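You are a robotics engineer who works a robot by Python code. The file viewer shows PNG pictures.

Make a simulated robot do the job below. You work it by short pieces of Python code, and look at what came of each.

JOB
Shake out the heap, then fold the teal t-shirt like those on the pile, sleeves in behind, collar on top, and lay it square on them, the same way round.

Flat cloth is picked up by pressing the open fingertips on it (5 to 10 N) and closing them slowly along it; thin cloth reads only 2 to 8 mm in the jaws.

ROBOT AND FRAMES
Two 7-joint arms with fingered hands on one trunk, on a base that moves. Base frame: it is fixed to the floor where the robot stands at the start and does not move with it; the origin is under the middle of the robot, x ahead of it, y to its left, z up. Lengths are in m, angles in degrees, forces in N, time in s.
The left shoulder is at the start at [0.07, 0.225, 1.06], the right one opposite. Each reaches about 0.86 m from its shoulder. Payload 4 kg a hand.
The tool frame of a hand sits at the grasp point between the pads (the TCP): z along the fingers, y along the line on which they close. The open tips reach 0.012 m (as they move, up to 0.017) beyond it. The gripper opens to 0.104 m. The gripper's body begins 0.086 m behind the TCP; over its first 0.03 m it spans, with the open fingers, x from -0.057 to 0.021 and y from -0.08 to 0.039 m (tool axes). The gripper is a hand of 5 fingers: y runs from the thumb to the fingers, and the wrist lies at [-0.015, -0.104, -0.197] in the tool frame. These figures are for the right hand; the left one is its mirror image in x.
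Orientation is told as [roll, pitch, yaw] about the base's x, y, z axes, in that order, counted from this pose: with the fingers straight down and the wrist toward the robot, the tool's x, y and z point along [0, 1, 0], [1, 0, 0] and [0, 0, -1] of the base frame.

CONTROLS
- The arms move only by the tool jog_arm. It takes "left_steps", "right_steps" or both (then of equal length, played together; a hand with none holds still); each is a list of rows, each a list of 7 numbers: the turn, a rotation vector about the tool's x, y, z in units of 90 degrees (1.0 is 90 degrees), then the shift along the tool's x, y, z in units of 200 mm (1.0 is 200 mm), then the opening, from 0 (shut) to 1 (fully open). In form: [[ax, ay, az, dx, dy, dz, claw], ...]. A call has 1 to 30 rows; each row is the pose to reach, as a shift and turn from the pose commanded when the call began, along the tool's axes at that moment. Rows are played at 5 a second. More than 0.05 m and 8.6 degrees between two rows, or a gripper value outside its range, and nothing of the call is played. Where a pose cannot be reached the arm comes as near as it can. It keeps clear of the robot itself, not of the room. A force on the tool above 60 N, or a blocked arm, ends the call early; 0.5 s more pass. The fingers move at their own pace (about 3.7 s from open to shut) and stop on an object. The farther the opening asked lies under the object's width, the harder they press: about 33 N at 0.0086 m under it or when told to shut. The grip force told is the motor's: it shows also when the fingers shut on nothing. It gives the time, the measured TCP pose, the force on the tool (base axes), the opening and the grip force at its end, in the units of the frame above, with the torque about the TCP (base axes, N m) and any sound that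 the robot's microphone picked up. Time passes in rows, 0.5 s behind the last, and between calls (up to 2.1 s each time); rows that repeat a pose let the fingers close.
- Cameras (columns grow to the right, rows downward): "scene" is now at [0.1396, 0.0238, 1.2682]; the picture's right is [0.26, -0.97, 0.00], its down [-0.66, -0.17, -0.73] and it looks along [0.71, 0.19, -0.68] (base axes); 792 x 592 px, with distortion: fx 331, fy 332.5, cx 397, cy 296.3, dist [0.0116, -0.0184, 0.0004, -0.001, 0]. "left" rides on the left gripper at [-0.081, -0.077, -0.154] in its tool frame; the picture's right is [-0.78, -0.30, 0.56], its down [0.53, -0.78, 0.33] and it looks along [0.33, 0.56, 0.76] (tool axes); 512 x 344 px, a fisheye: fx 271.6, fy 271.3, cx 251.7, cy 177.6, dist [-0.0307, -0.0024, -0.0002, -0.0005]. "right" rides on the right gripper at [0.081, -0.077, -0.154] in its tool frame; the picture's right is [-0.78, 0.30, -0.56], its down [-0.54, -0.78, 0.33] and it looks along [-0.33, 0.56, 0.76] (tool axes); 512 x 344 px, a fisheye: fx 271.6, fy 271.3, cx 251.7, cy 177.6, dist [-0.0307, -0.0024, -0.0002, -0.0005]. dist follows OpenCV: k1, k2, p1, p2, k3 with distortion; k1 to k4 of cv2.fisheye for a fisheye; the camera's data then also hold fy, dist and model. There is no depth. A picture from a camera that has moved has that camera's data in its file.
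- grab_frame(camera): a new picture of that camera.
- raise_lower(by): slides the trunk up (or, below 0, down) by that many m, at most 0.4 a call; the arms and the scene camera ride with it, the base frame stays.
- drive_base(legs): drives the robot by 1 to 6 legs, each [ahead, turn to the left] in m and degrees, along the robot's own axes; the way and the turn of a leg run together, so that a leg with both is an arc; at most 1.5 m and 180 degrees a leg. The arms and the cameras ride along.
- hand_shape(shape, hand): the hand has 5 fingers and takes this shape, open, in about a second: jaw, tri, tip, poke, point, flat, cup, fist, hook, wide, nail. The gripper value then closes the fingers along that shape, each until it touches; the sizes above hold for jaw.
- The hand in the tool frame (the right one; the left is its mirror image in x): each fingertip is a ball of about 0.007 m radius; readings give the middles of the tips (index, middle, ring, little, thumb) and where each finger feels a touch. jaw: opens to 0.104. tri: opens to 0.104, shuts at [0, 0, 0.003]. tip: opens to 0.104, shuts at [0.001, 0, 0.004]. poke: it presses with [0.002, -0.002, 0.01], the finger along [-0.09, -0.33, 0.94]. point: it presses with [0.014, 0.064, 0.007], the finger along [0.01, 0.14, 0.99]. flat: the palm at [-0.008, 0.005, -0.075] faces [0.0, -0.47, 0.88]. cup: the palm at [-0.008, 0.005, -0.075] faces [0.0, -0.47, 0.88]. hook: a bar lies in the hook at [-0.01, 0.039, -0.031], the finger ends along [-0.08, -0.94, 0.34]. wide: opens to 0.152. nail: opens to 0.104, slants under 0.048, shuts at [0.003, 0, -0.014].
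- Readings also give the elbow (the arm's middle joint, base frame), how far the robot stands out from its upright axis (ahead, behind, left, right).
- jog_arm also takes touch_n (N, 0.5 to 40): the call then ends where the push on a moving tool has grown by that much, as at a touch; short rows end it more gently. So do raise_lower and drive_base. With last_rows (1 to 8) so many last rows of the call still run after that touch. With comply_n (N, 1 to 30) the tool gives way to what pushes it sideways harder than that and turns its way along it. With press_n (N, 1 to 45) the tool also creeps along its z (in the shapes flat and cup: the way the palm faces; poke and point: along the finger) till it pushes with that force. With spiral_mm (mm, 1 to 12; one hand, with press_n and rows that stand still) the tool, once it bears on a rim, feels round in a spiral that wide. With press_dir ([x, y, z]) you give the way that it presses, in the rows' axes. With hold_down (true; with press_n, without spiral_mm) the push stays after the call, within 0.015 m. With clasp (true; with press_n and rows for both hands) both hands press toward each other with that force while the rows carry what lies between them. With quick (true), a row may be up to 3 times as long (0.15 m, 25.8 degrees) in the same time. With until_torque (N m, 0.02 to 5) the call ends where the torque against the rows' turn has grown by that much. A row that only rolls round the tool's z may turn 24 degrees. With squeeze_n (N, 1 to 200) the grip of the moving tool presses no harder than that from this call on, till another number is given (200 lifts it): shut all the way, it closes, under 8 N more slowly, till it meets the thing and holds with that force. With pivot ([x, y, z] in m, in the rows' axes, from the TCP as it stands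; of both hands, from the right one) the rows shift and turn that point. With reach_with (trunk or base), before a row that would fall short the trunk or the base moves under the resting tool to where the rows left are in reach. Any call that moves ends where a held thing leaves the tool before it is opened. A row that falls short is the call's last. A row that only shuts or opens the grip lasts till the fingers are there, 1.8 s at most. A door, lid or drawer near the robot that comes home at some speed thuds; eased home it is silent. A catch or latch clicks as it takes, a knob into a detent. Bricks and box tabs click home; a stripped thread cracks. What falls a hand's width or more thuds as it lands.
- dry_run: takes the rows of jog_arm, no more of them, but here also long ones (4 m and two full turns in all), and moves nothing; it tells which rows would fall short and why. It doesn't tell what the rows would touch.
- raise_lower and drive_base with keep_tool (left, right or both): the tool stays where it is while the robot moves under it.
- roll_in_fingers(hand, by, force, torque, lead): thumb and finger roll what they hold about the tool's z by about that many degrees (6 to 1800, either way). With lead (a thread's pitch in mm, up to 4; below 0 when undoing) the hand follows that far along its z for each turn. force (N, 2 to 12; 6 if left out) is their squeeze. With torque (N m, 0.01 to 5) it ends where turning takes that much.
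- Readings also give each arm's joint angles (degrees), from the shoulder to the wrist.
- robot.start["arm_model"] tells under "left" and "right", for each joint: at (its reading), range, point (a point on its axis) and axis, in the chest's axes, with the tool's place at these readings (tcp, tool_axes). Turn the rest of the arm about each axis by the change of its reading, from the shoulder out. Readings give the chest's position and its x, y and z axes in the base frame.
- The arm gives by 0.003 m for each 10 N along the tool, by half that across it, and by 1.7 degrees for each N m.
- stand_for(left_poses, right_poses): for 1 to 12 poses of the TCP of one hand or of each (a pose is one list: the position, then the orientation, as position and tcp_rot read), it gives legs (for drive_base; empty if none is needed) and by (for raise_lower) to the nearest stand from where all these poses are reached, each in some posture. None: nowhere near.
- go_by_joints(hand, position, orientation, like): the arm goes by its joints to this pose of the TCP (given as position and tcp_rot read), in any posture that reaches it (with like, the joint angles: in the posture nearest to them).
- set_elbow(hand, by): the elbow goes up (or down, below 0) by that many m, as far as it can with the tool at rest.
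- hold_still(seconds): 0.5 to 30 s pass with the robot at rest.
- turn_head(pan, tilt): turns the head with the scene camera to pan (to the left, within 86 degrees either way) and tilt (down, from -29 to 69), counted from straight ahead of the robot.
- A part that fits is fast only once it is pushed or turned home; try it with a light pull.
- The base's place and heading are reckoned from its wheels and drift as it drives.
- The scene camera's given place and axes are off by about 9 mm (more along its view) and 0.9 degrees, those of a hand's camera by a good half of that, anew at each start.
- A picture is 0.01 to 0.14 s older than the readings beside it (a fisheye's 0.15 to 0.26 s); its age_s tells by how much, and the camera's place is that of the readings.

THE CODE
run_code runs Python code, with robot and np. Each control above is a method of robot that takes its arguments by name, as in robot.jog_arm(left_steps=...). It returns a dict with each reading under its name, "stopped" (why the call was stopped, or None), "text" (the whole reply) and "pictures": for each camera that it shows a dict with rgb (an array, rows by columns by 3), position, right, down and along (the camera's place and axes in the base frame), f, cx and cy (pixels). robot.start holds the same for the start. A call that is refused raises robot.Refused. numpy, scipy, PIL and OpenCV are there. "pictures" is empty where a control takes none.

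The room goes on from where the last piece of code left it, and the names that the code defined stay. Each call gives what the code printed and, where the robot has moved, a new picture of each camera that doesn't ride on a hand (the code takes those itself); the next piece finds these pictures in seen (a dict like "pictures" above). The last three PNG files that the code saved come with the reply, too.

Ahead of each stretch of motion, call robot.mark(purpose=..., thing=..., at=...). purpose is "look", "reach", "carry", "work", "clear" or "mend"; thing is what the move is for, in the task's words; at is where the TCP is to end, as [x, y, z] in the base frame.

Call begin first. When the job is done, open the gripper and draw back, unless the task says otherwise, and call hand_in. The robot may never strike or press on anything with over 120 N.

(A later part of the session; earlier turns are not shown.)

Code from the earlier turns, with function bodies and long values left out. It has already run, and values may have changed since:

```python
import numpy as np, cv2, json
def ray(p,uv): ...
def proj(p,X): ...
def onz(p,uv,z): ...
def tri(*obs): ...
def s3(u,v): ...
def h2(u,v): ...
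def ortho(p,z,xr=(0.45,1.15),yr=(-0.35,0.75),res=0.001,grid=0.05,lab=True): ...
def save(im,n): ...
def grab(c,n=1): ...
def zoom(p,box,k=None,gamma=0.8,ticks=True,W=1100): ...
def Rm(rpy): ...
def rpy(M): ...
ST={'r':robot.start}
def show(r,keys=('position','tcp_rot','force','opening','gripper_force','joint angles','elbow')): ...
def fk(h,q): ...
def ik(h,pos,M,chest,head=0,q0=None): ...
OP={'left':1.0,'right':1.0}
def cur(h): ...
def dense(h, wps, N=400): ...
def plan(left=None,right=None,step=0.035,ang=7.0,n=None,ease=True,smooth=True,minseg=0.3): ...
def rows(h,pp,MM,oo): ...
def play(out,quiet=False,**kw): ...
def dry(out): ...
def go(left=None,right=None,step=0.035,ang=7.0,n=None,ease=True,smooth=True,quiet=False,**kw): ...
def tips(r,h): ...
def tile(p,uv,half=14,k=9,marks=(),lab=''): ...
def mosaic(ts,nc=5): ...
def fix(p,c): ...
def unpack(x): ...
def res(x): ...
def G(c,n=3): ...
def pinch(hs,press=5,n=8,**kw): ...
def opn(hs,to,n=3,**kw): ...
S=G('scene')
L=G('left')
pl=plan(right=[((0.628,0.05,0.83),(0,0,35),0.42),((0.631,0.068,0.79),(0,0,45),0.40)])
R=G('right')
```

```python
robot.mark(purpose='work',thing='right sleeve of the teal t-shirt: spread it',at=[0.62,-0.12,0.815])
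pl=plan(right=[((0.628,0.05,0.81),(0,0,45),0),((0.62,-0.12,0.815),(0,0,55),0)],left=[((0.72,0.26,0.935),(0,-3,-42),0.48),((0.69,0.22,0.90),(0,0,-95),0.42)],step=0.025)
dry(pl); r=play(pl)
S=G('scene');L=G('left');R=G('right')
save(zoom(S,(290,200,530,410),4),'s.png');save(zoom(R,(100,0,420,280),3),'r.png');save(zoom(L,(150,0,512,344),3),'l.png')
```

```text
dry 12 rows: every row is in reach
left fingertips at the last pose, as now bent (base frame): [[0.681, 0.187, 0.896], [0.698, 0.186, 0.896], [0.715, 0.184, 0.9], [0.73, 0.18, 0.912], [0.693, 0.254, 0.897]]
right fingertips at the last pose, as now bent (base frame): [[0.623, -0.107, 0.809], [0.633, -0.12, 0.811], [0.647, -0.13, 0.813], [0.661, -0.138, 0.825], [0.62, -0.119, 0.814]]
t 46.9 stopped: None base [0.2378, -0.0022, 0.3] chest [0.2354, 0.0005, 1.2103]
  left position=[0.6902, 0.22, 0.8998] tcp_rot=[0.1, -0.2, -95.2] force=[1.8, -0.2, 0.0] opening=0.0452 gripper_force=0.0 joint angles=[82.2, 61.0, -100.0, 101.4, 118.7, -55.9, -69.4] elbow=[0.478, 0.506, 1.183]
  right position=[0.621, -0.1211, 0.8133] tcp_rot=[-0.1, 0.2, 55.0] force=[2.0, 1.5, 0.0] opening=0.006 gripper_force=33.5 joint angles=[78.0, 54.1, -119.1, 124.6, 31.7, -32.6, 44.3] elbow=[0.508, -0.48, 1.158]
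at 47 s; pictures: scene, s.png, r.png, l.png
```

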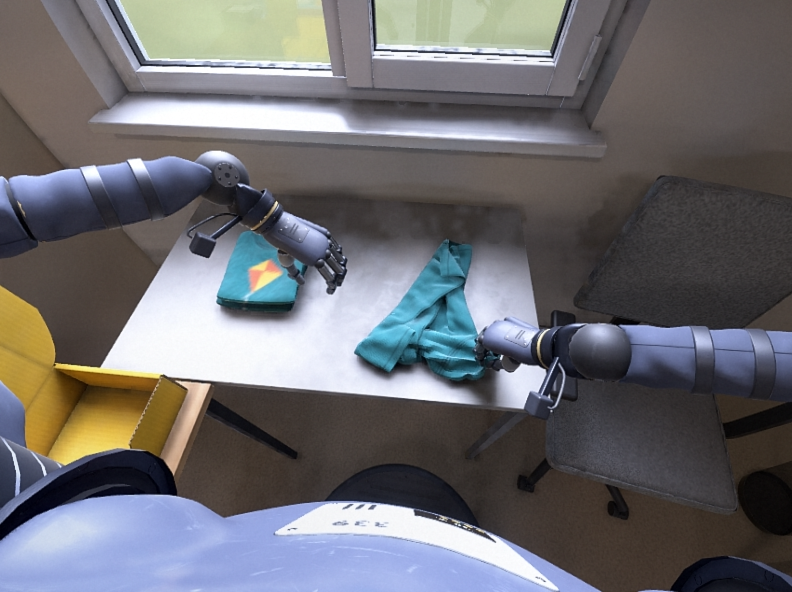

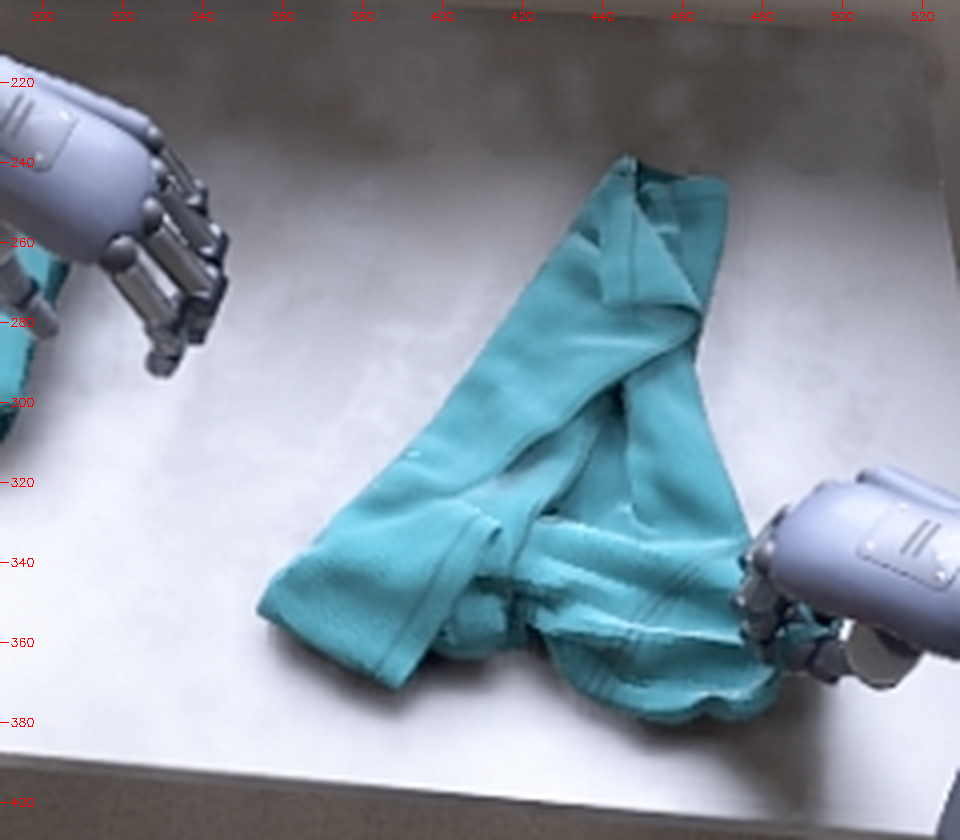

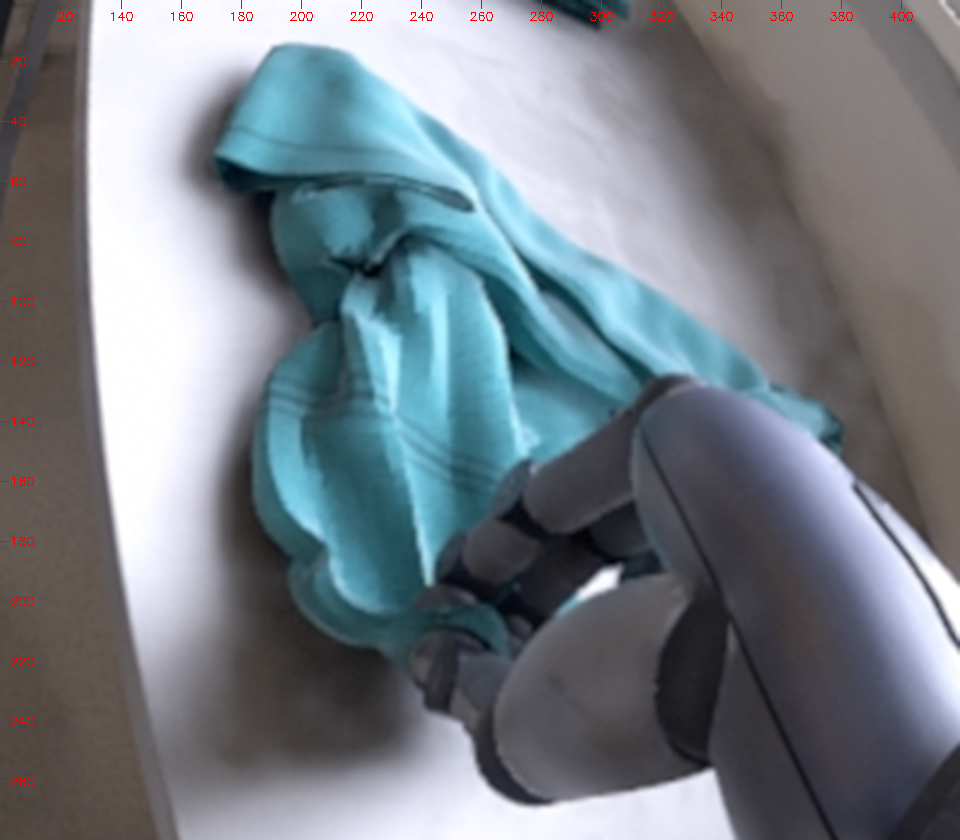

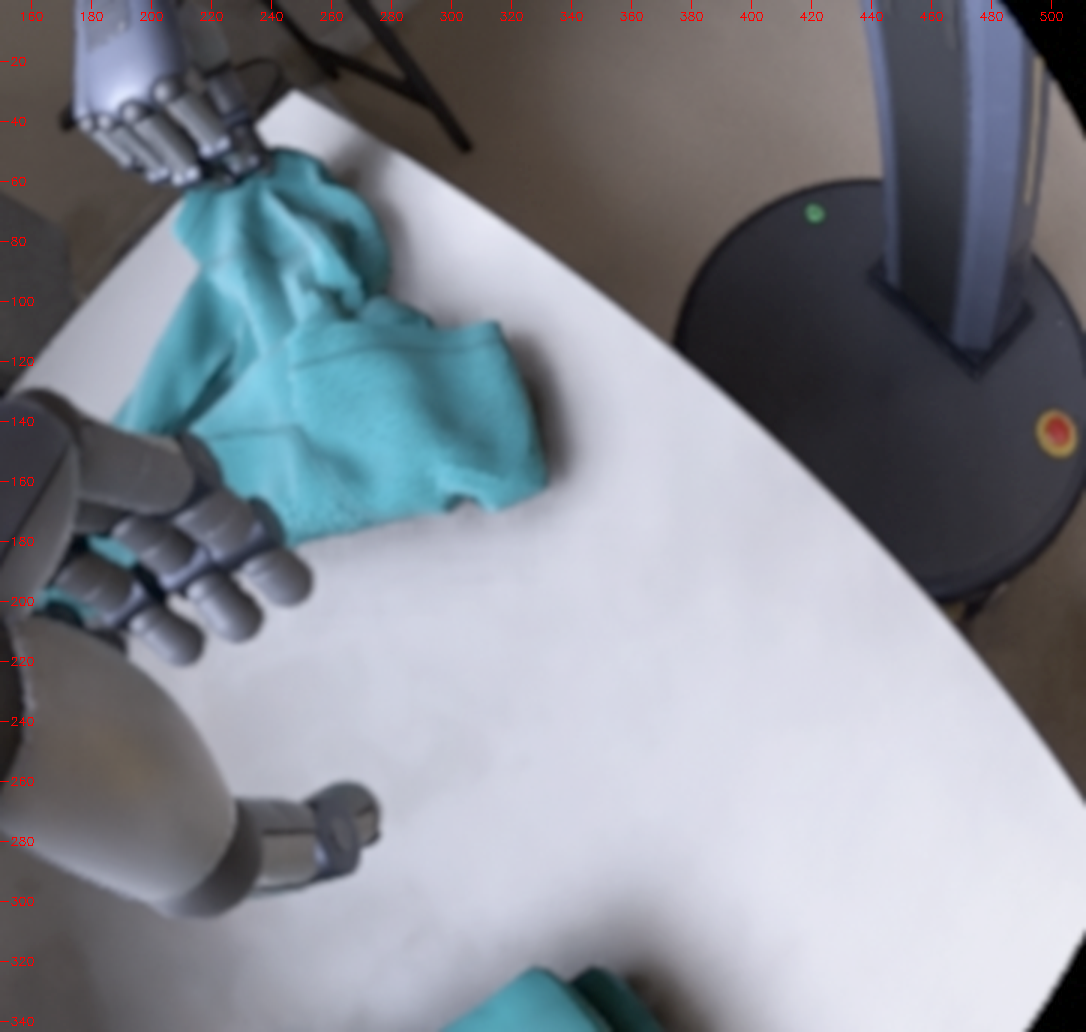

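```python
print('Acuff top',tri((S,(389,371)),(L,(316,107)),(R,(171.5,52))))
print('Acuff top lower',tri((S,(389,371.5)),(R,(179,63))))
print('A fold',tri((S,(354,352)),(L,(332,160))))
print('Acuff low',tri((S,(414.5,331)),(R,(257,69))))
print('neck edge',tri((S,(402,363)),(R,(191,78))), onz(R,(191,68),0.77), onz(S,(400,362),0.77))
save(ortho(S,0.775,xr=(0.53,0.98),yr=(-0.2,0.25),res=0.0005,grid=0.02),'o.png')
for yaw in (-110,-125,-140):
    dry(plan(left=[((0.61,0.09,0.83),(0,0,yaw),0.4),((0.605,0.072,0.773),(0,0,yaw),0.4)]))
```

```text
Acuff top (array([0.5929, 0.0661, 0.7763]), array([0.0013, 0.0011, 0.0018]))
Acuff top lower (array([0.6038, 0.0686, 0.7567]), array([0.0036, 0.0036]))
A fold (array([0.6207, 0.144 , 0.778 ]), array([0.0003, 0.0003]))
Acuff low (array([0.6681, 0.0294, 0.814 ]), array([0.0011, 0.0011]))
neck edge (array([0.6196, 0.0456, 0.7614]), array([0.0007, 0.0007])) [0.61559073 0.05233546 0.77      ] [0.61833294 0.04935678 0.77      ]
dry 9 rows: every row is in reach
left fingertips at the last pose, as now bent (base frame): [[0.589, 0.046, 0.769], [0.606, 0.041, 0.769], [0.621, 0.034, 0.773], [0.635, 0.027, 0.785], [0.616, 0.101, 0.77]]
dry 9 rows: every row is in reach
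left fingertips at the last pose, as now bent (base frame): [[0.583, 0.051, 0.769], [0.598, 0.042, 0.769], [0.611, 0.031, 0.773], [0.622, 0.021, 0.785], [0.623, 0.097, 0.77]]
dry 11 rows: every row is in reach
left fingertips at the last pose, as now bent (base frame): [[0.578, 0.057, 0.769], [0.59, 0.045, 0.769], [0.6, 0.031, 0.773], [0.609, 0.018, 0.785], [0.629, 0.092, 0.77]]
at 47 s; pictures: scene, o.png
```

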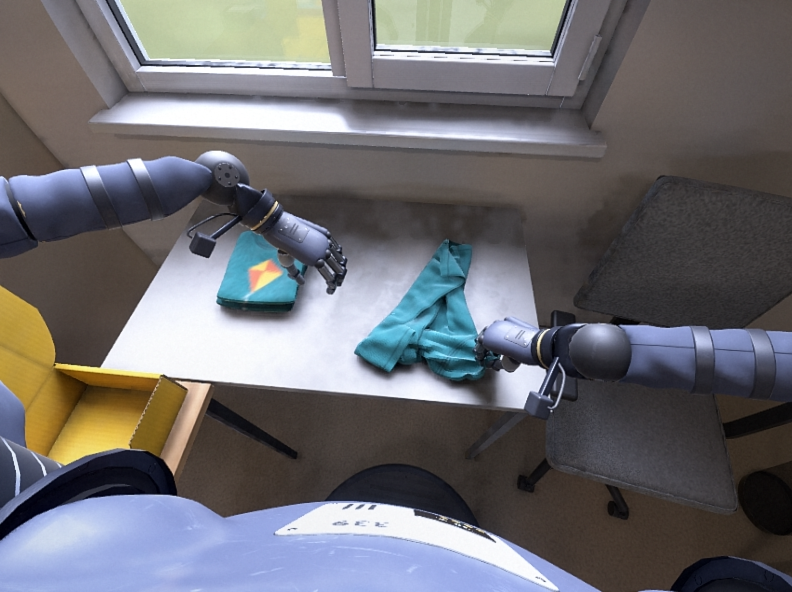

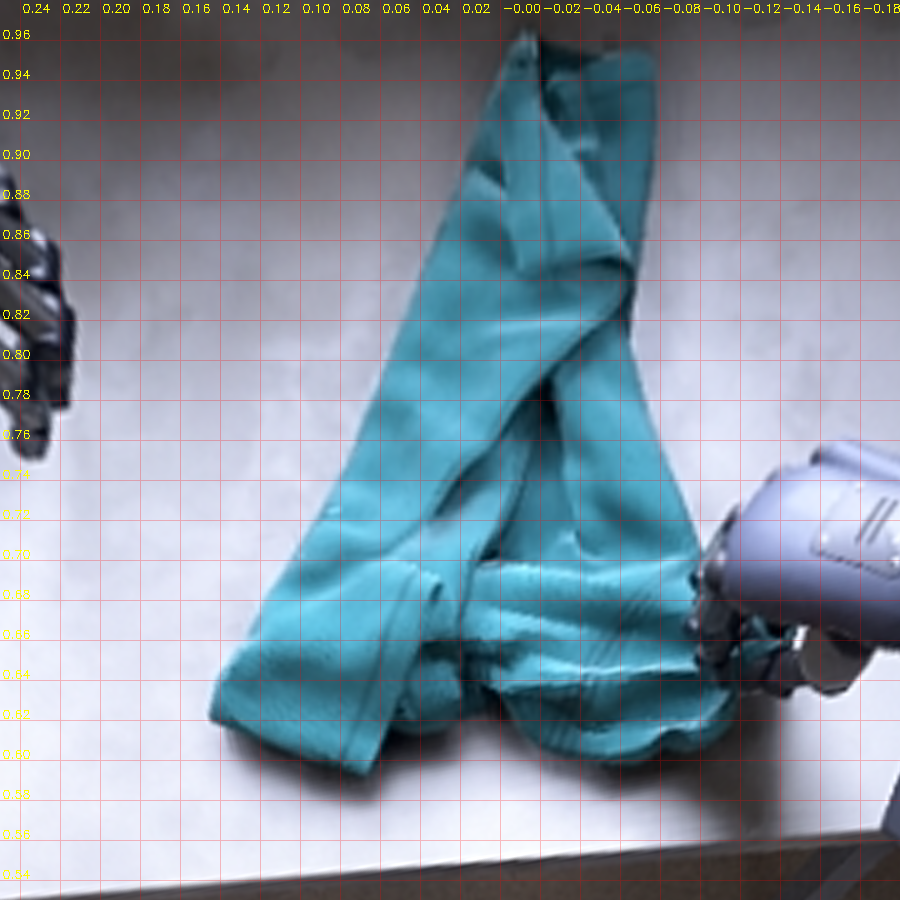

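```python
robot.mark(purpose='reach',thing='left sleeve of the teal t-shirt',at=[0.5935,0.0646,0.773])
pl=plan(left=[((0.60,0.08,0.85),(0,0,-124),0.4),((0.5935,0.0646,0.795),(0,0,-128),0.4)]); play(pl,quiet=True)
r=go(left=[((0.5935,0.0646,0.765),None,0.40)],step=0.006,ease=False,touch_n=6)
R=G('right'); L=G('left'); save(zoom(R,(120,0,320,160),5),'r.png'); save(zoom(L,(140,120,360,320),4),'l.png')
```

```text
t 51.0 stopped: stopped in row 5 (left hand): the force on the tool changed by as much as was asked; the commanded pose now lies on the row's line, as far along as the tool got base [0.2378, -0.0022, 0.3] chest [0.2351, 0.0006, 1.2091]
  left position=[0.594, 0.0645, 0.773] tcp_rot=[-0.1, 0.4, -127.9] force=[0.5, -0.8, 2.5] opening=0.042 gripper_force=0.1 joint angles=[70.3, 34.1, -107.9, 99.3, 107.1, -50.0, -77.4] elbow=[0.569, 0.396, 1.108]
  right position=[0.6209, -0.1206, 0.8133] tcp_rot=[-0.1, 0.3, 55.0] force=[1.0, 1.5, -0.3] opening=0.006 gripper_force=32.8 joint angles=[78.2, 54.1, -119.1, 124.7, 31.9, -32.8, 44.3] elbow=[0.509, -0.48, 1.157]
at 51 s; pictures: scene, r.png, l.png
```

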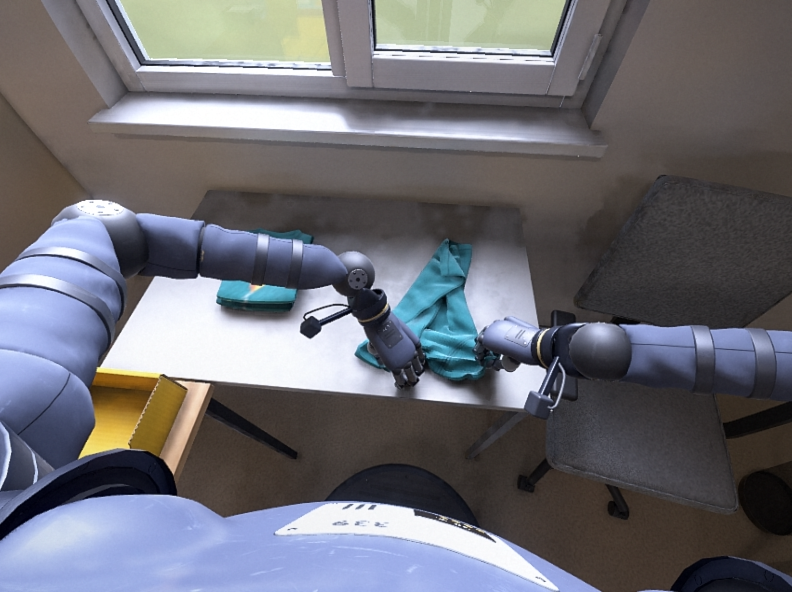

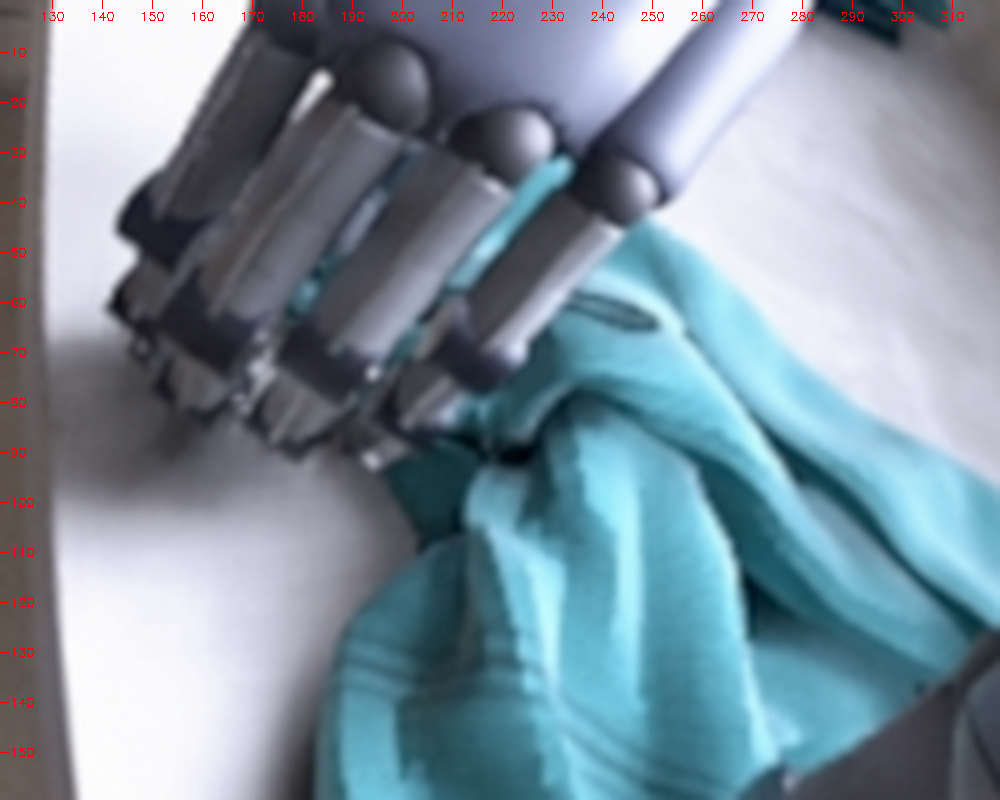

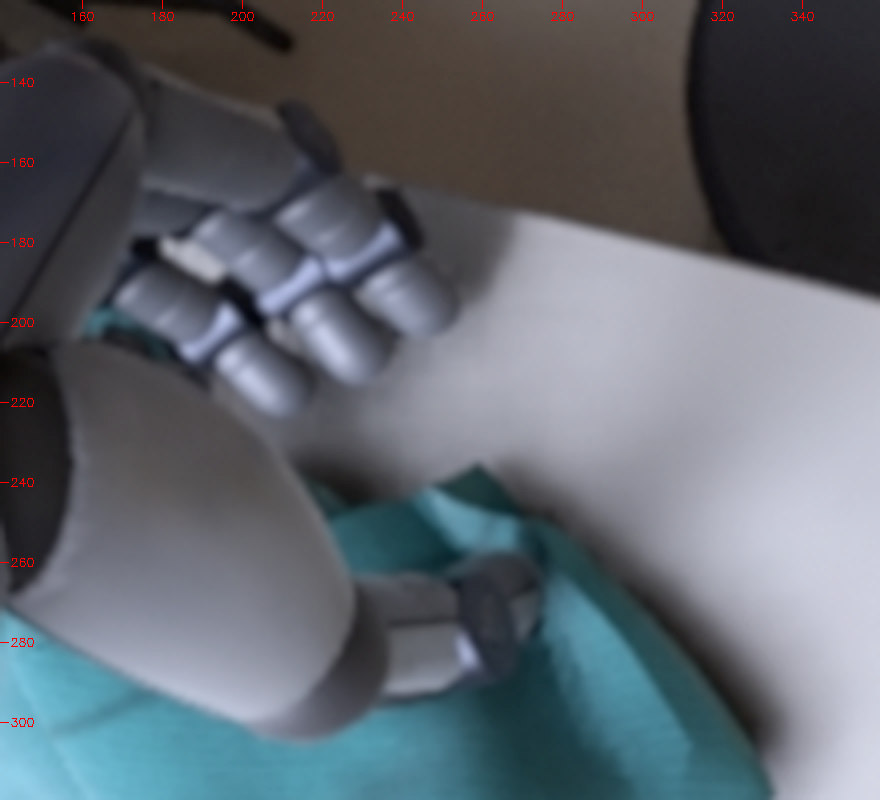

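```python
robot.mark(purpose='work',thing='left sleeve of the teal t-shirt',at=[0.5935,0.0646,0.773])
r=pinch(['left'],5,n=7)
L=G('left'); save(zoom(L,(140,120,360,320),4),'l0.png')
if r['left_opening']>0.0025:
    robot.mark(purpose='work',thing='teal t-shirt: spread it by the sleeves',at=[0.68,0.19,0.95])
    pl=plan(left=[((0.60,0.08,0.83),(0,0,-122),0),((0.68,0.19,0.95),(0,0,-85),0)],right=[((0.625,-0.12,0.84),(0,0,56),0),((0.68,-0.13,0.95),(0,0,65),0)],step=0.025)
    dry(pl); r=play(pl)
    S=G('scene');L=G('left');R=G('right')
    save(zoom(S,(270,170,550,410),4),'s.png');save(zoom(L,(100,0,512,344),2),'l.png')
```

```text
t 54.9 stopped: None base [0.2378, -0.0022, 0.3] chest [0.2352, 0.0003, 1.2091]
  left position=[0.5935, 0.0635, 0.771] tcp_rot=[-0.1, 0.2, -127.9] force=[0.8, 0.6, 4.1] opening=0.0042 gripper_force=33.4 joint angles=[69.8, 34.1, -107.7, 99.0, 107.2, -50.0, -77.8] elbow=[0.568, 0.396, 1.106]
  right position=[0.6209, -0.1208, 0.8132] tcp_rot=[-0.1, 0.3, 55.0] force=[1.0, 1.4, -0.2] opening=0.006 gripper_force=33.1 joint angles=[78.2, 54.1, -119.1, 124.7, 31.9, -32.8, 44.3] elbow=[0.509, -0.48, 1.157]
  left_touch [[-0.0057, 0.0083, 0.0115], None, None, None, None]
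dry 13 rows: every row is in reach
left fingertips at the last pose, as now bent (base frame): [[0.672, 0.184, 0.945], [0.692, 0.183, 0.945], [0.708, 0.188, 0.947], [0.723, 0.186, 0.96], [0.681, 0.184, 0.952]]
right fingertips at the last pose, as now bent (base frame): [[0.681, -0.117, 0.946], [0.694, -0.126, 0.948], [0.707, -0.136, 0.95], [0.722, -0.141, 0.962], [0.68, -0.129, 0.951]]
t 57.9 stopped: None base [0.2378, -0.0022, 0.3] chest [0.2354, 0.0008, 1.2085]
  left position=[0.6802, 0.1916, 0.9481] tcp_rot=[-0.4, -0.2, -85.0] force=[-0.6, -2.1, -0.4] opening=0.0028 gripper_force=32.8 joint angles=[89.5, 63.1, -100.9, 111.3, 113.2, -51.8, -48.5] elbow=[0.47, 0.512, 1.203]
  right position=[0.6797, -0.1296, 0.9505] tcp_rot=[0.0, 0.0, 65.0] force=[0.4, 1.2, -1.9] opening=0.0036 gripper_force=33.1 joint angles=[106.8, 55.0, -122.2, 121.5, 89.4, -32.4, -1.1] elbow=[0.505, -0.484, 1.257]
at 58 s; pictures: scene, l0.png, s.png, l.png
```

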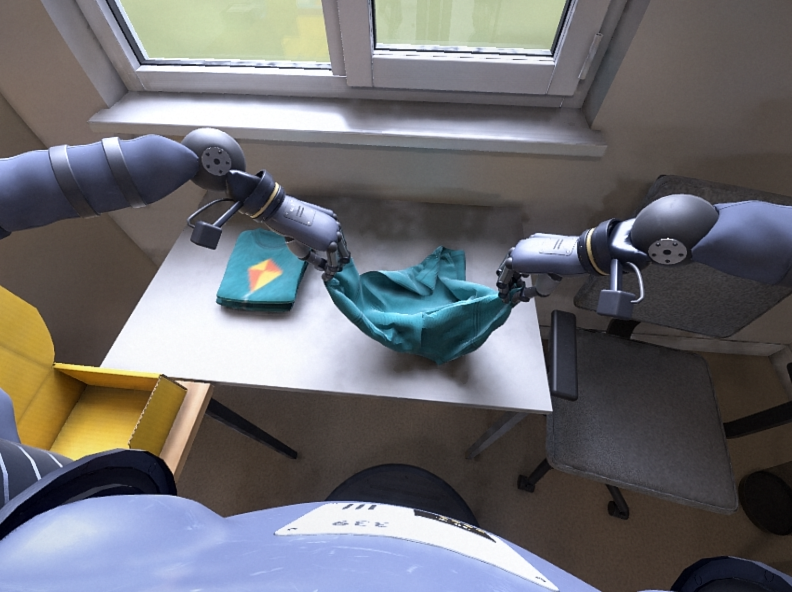

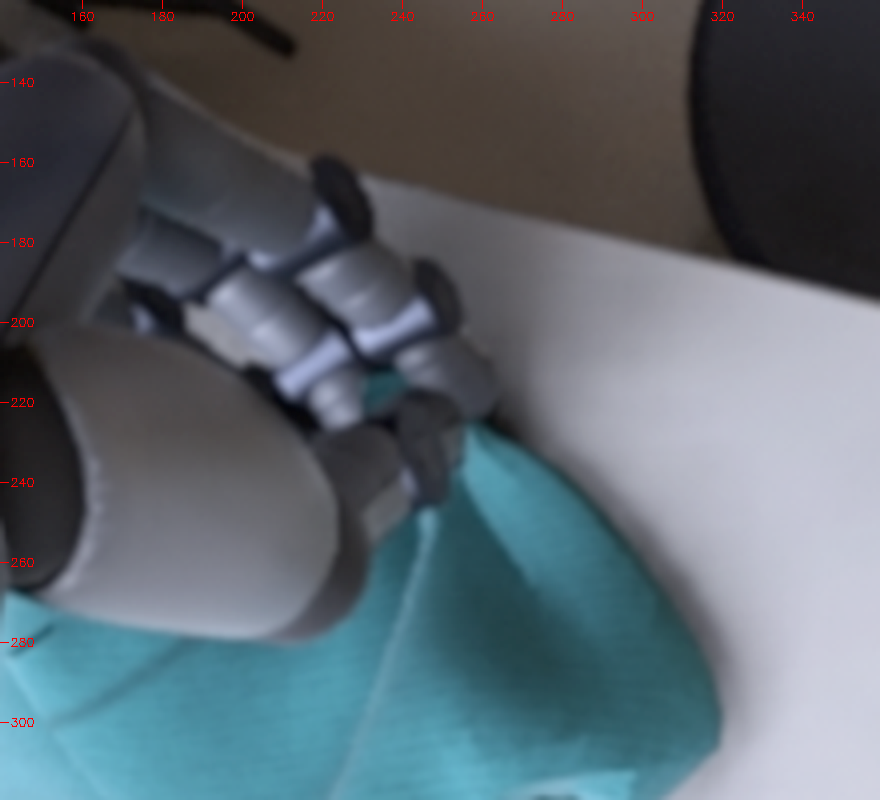

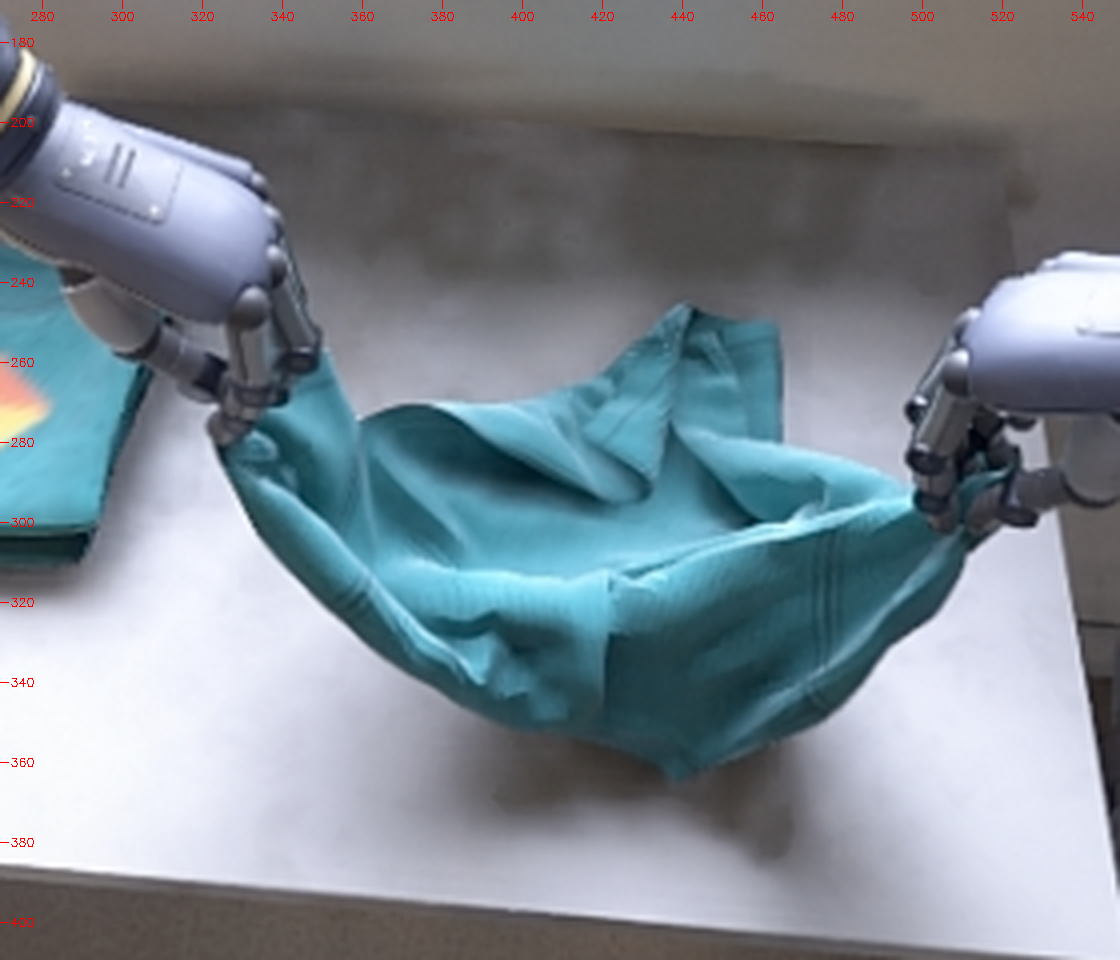

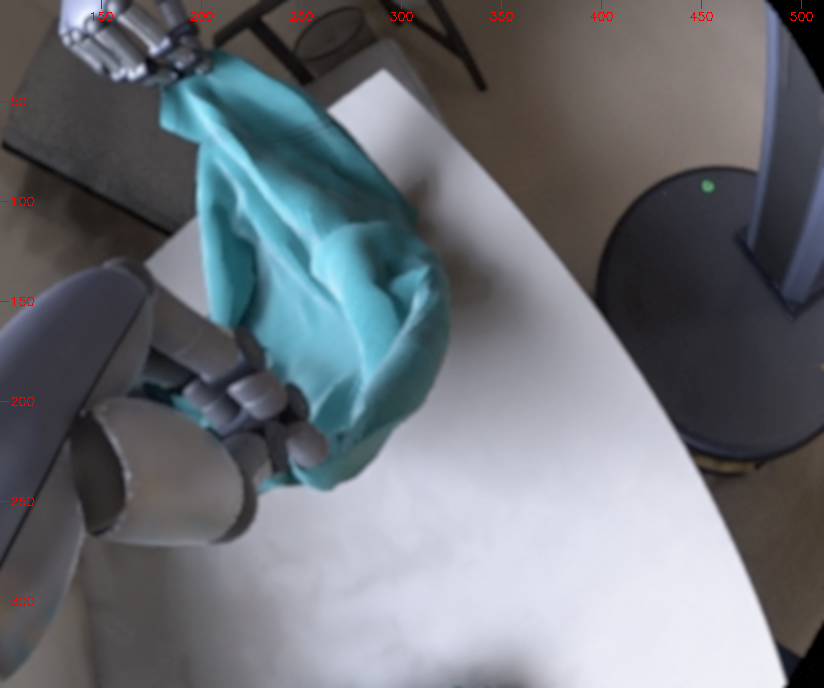

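```python
pl=plan(left=[((0.73,0.225,1.07),(0,-10,-72),0),((0.77,0.24,1.22),(0,-25,-60),0)],right=[((0.73,-0.155,1.07),(0,-10,62),0),((0.77,-0.17,1.22),(0,-25,60),0)],step=0.03)
d=dry(pl)
if 'every row' in d['text']:
    robot.mark(purpose='work',thing='teal t-shirt: lift and spread it',at=[0.77,0.24,1.22])
    r=play(pl)
    S=G('scene');L=G('left');R=G('right')
    save(zoom(S,(220,20,660,380),2),'s.png');save(zoom(L,(100,0,512,344),2),'l.png');save(zoom(R,(0,0,412,344),2),'r.png')
```

```text
dry 13 rows: every row is in reach
left fingertips at the last pose, as now bent (base frame): [[0.765, 0.233, 1.221], [0.784, 0.237, 1.222], [0.795, 0.249, 1.222], [0.805, 0.259, 1.235], [0.774, 0.233, 1.231]]
right fingertips at the last pose, as now bent (base frame): [[0.771, -0.155, 1.222], [0.784, -0.17, 1.22], [0.796, -0.18, 1.221], [0.808, -0.191, 1.234], [0.77, -0.169, 1.222]]
t 61.6 stopped: None base [0.2378, -0.0022, 0.3] chest [0.2357, 0.0007, 1.2086]
  left position=[0.7689, 0.2382, 1.2206] tcp_rot=[0.4, -25.0, -60.0] force=[0.8, -1.8, -0.6] opening=0.0028 gripper_force=33.1 joint angles=[107.2, 69.7, -85.5, 98.4, 131.1, -55.2, -34.7] elbow=[0.43, 0.529, 1.249]
  right position=[0.7707, -0.1706, 1.2195] tcp_rot=[0.3, -25.0, 60.1] force=[0.8, 0.0, 0.5] opening=0.0034 gripper_force=33.3 joint angles=[117.9, 64.1, -99.4, 103.1, 131.2, -45.2, -28.3] elbow=[0.452, -0.512, 1.282]
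at 64 s; pictures: scene, s.png, l.png, r.png
```

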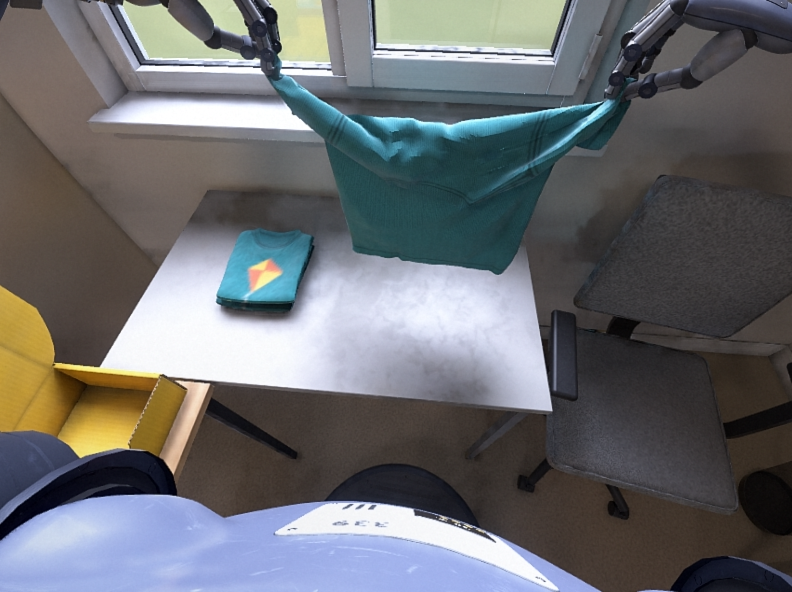

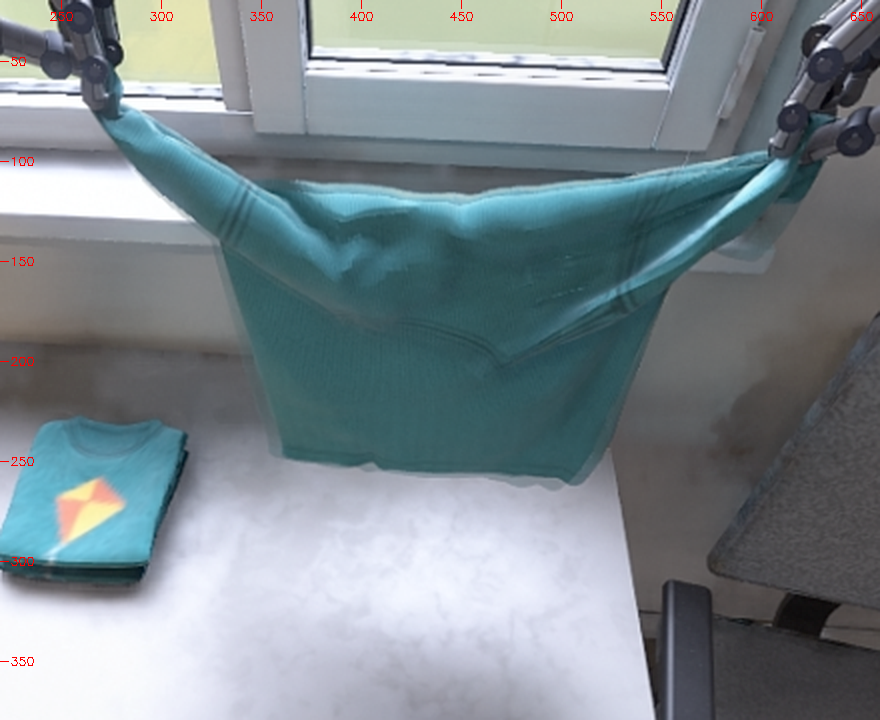

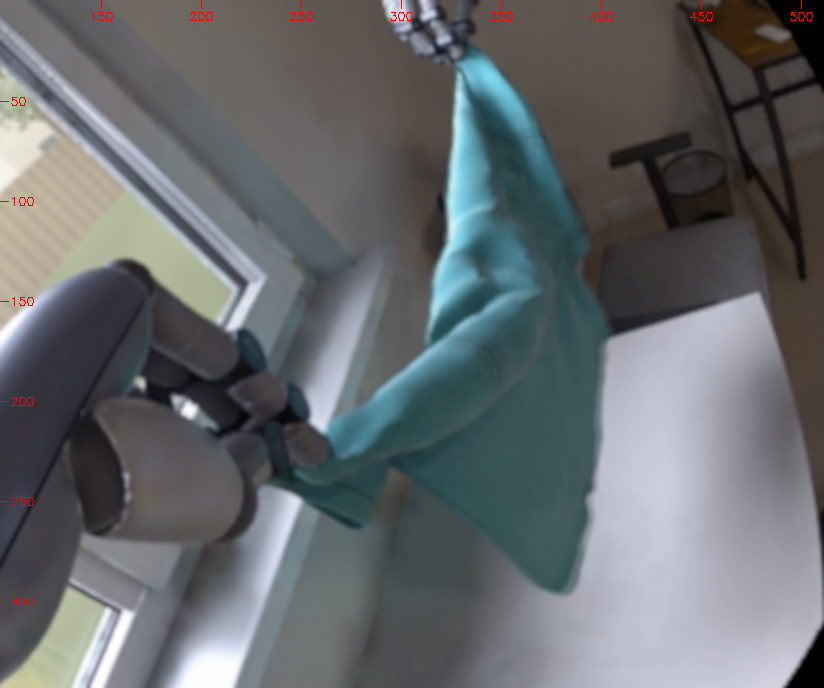

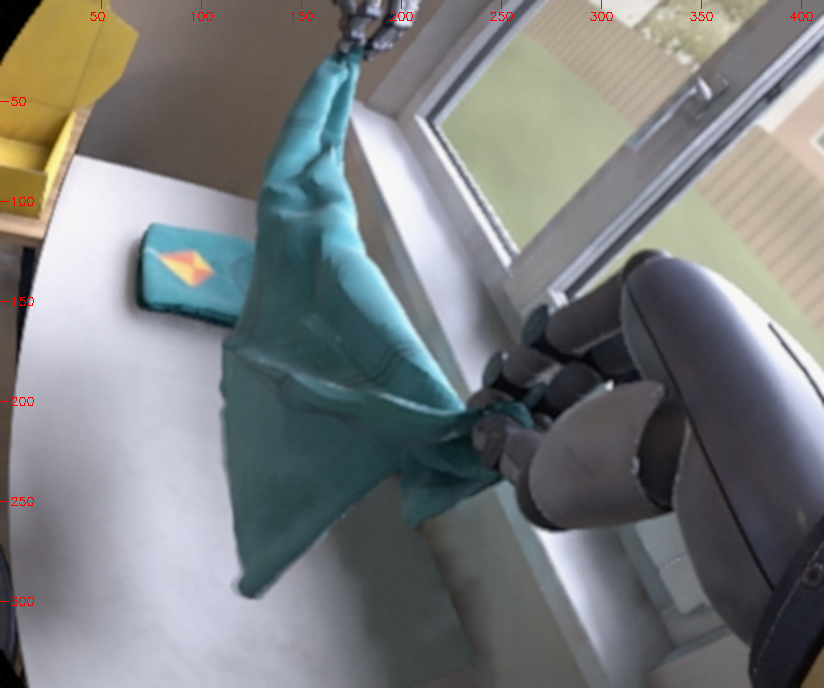

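```python
S=G('scene',4);L=G('left',4);R=G('right',4)
save(zoom(S,(255,55,645,290),3,gamma=0.55),'s.png');save(zoom(L,(210,10,430,310),3,gamma=0.6),'l.png');save(zoom(R,(90,10,290,310),3,gamma=0.55),'r.png')
```

```text
at 64 s; pictures: s.png, l.png, r.png
```

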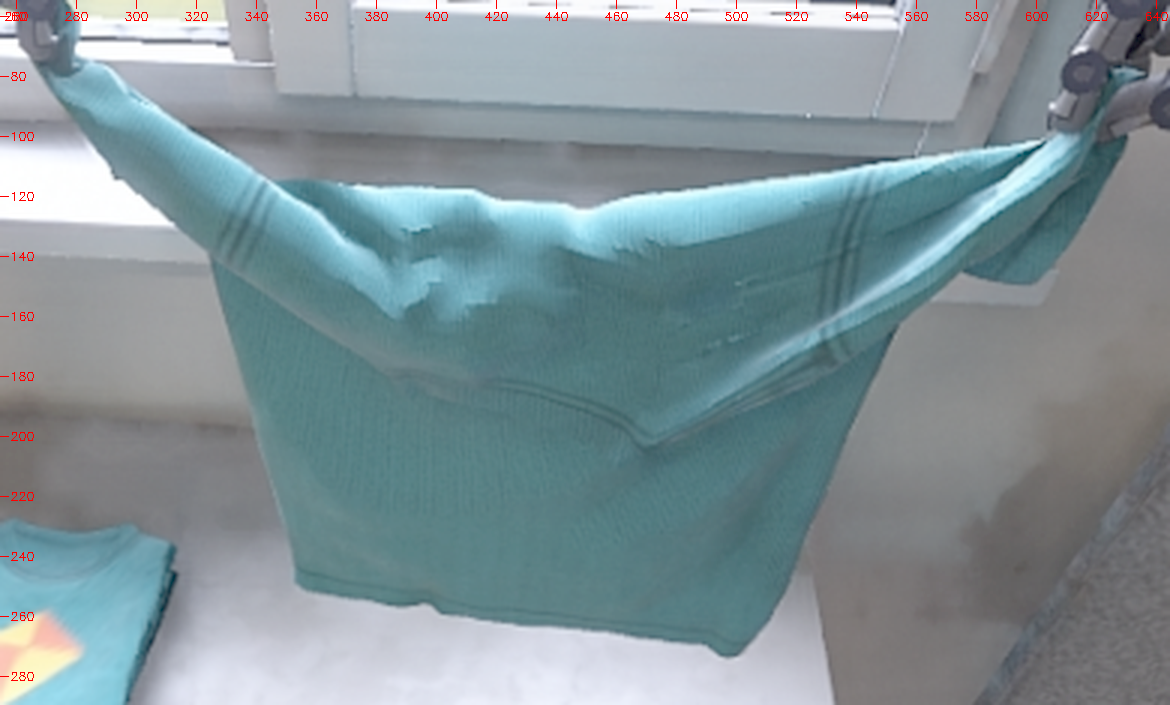

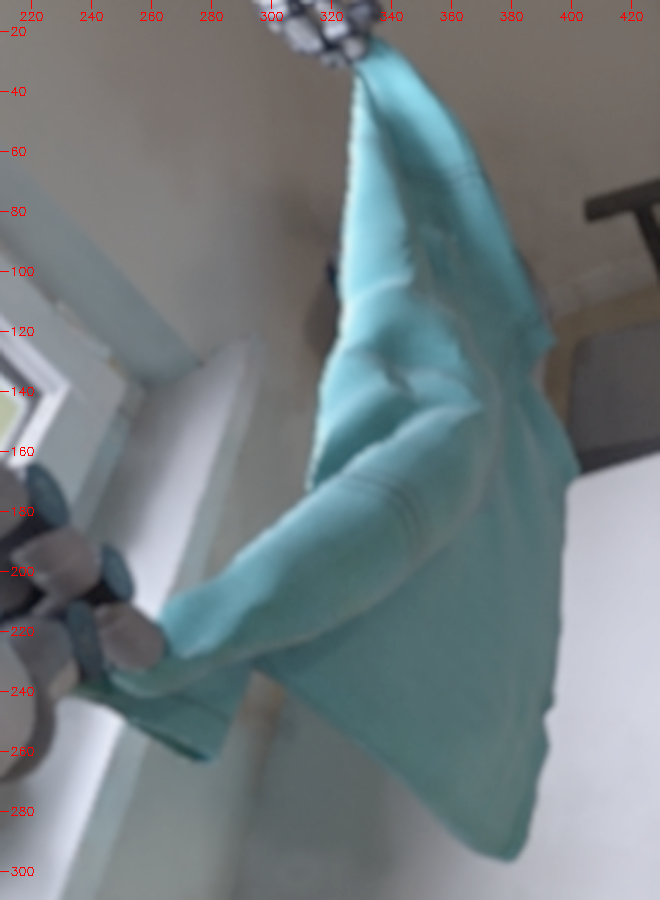

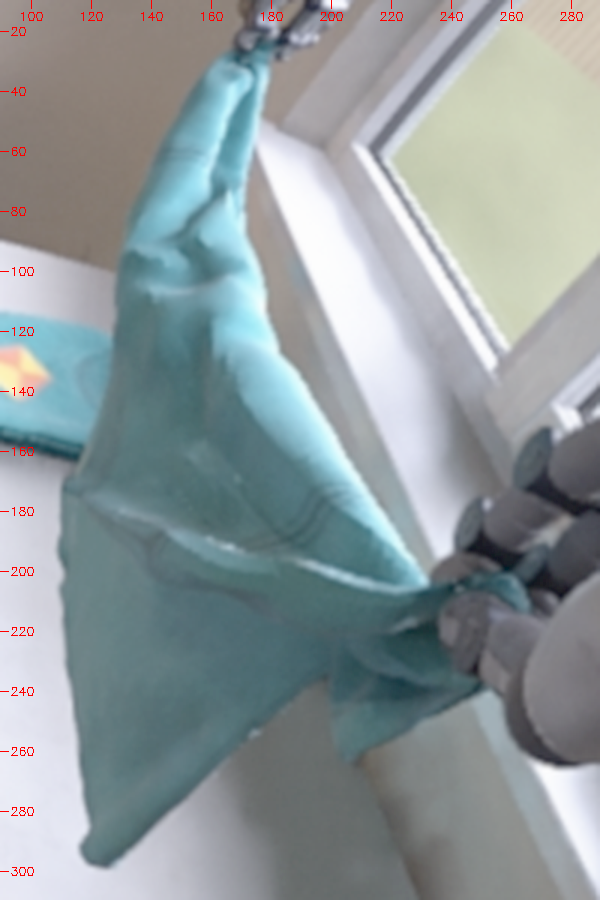

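```python
hl=tri((S,(353,250)),(L,(380,296)));hr=tri((S,(498,273)),(R,(124,298)),(L,(402,167)));nr=tri((S,(471,203)),(R,(112,169)),(L,(394,124)))
print('hem L',hl,'hem R',hr,np.linalg.norm(hl[0]-hr[0]));print('neck R',nr)
print('ridge mid',tri((S,(447,124)),(R,(180,122))),tri((S,(447,124)),(L,(323,106))))
print('R seam bottom',tri((S,(535,176)),(R,(176,213))),'R seam top',tri((S,(544,111)),(R,(202,171))))
print('L seam',tri((S,(329,141)),(L,(349,196))),tri((S,(344,116)),(L,(325,167))))
```

```text
hem L (array([0.7955, 0.1752, 0.8854]), array([0.0026, 0.0026])) hem R (array([ 0.7847, -0.118 ,  0.8854]), array([0.0027, 0.0061, 0.005 ])) 0.29339884117017234
neck R (array([ 0.7244, -0.0214,  1.0876]), array([0.0092, 0.0045, 0.0076]))
ridge mid (array([0.7883, 0.0177, 1.1626]), array([0.0001, 0.0001])) (array([0.7907, 0.0169, 1.1658]), array([0.0041, 0.0041]))
R seam bottom (array([ 0.772 , -0.1041,  1.1222]), array([0.009, 0.009])) R seam top (array([ 0.7757, -0.093 ,  1.1918]), array([0.003, 0.003]))
L seam (array([0.7412, 0.1635, 1.1525]), array([0.0004, 0.0004])) (array([0.7577, 0.1445, 1.1772]), array([0.0004, 0.0004]))
at 64 s; pictures: none, as the robot has not moved
```

```python
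offs=[(0.0,0.05),(0.03,-0.045),(-0.02,0.06),(0.03,-0.045),(-0.02,0.06),(0.03,-0.045),(0.02,0.0),(0.02,0.0)]
out={}
for h,sy in (('left',0.245),('right',-0.172)):
    p,M=cur(h)
    out[h]=(np.array([[0.77+dx,sy,1.22+dz] for dx,dz in offs]),np.array([M]*len(offs)),np.zeros(len(offs)))
d=dry(out)
if 'every row' in d['text']:
    robot.mark(purpose='work',thing='teal t-shirt: shake it out',at=[0.79,0.245,1.22])
    r=play(out,quick=True)
    S=G('scene',1);R=G('right',1)
    save(zoom(S,(255,55,645,290),3,gamma=0.55),'s.png');save(zoom(R,(60,10,290,340),3,gamma=0.55),'r.png')
```

```text
dry 8 rows: every row is in reach
left fingertips at the last pose, as now bent (base frame): [[0.786, 0.24, 1.22], [0.805, 0.243, 1.221], [0.816, 0.255, 1.222], [0.827, 0.265, 1.234], [0.795, 0.239, 1.231]]
right fingertips at the last pose, as now bent (base frame): [[0.79, -0.157, 1.222], [0.804, -0.171, 1.221], [0.815, -0.181, 1.222], [0.827, -0.192, 1.234], [0.79, -0.169, 1.223]]
t 67.0 stopped: None base [0.2378, -0.0022, 0.3] chest [0.2359, 0.0007, 1.2093]
  left position=[0.788, 0.2451, 1.2206] tcp_rot=[0.4, -25.0, -59.9] force=[0.1, -0.6, -0.3] opening=0.0028 gripper_force=33.0 joint angles=[105.5, 67.4, -84.4, 93.6, 131.6, -56.6, -37.1] elbow=[0.442, 0.523, 1.25]
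  right position=[0.7878, -0.1723, 1.2212] tcp_rot=[0.0, -25.0, 60.1] force=[2.0, 0.3, -1.0] opening=0.0034 gripper_force=32.9 joint angles=[116.9, 62.0, -99.1, 99.4, 132.3, -45.6, -30.7] elbow=[0.462, -0.506, 1.284]
at 68 s; pictures: scene, s.png, r.png
```

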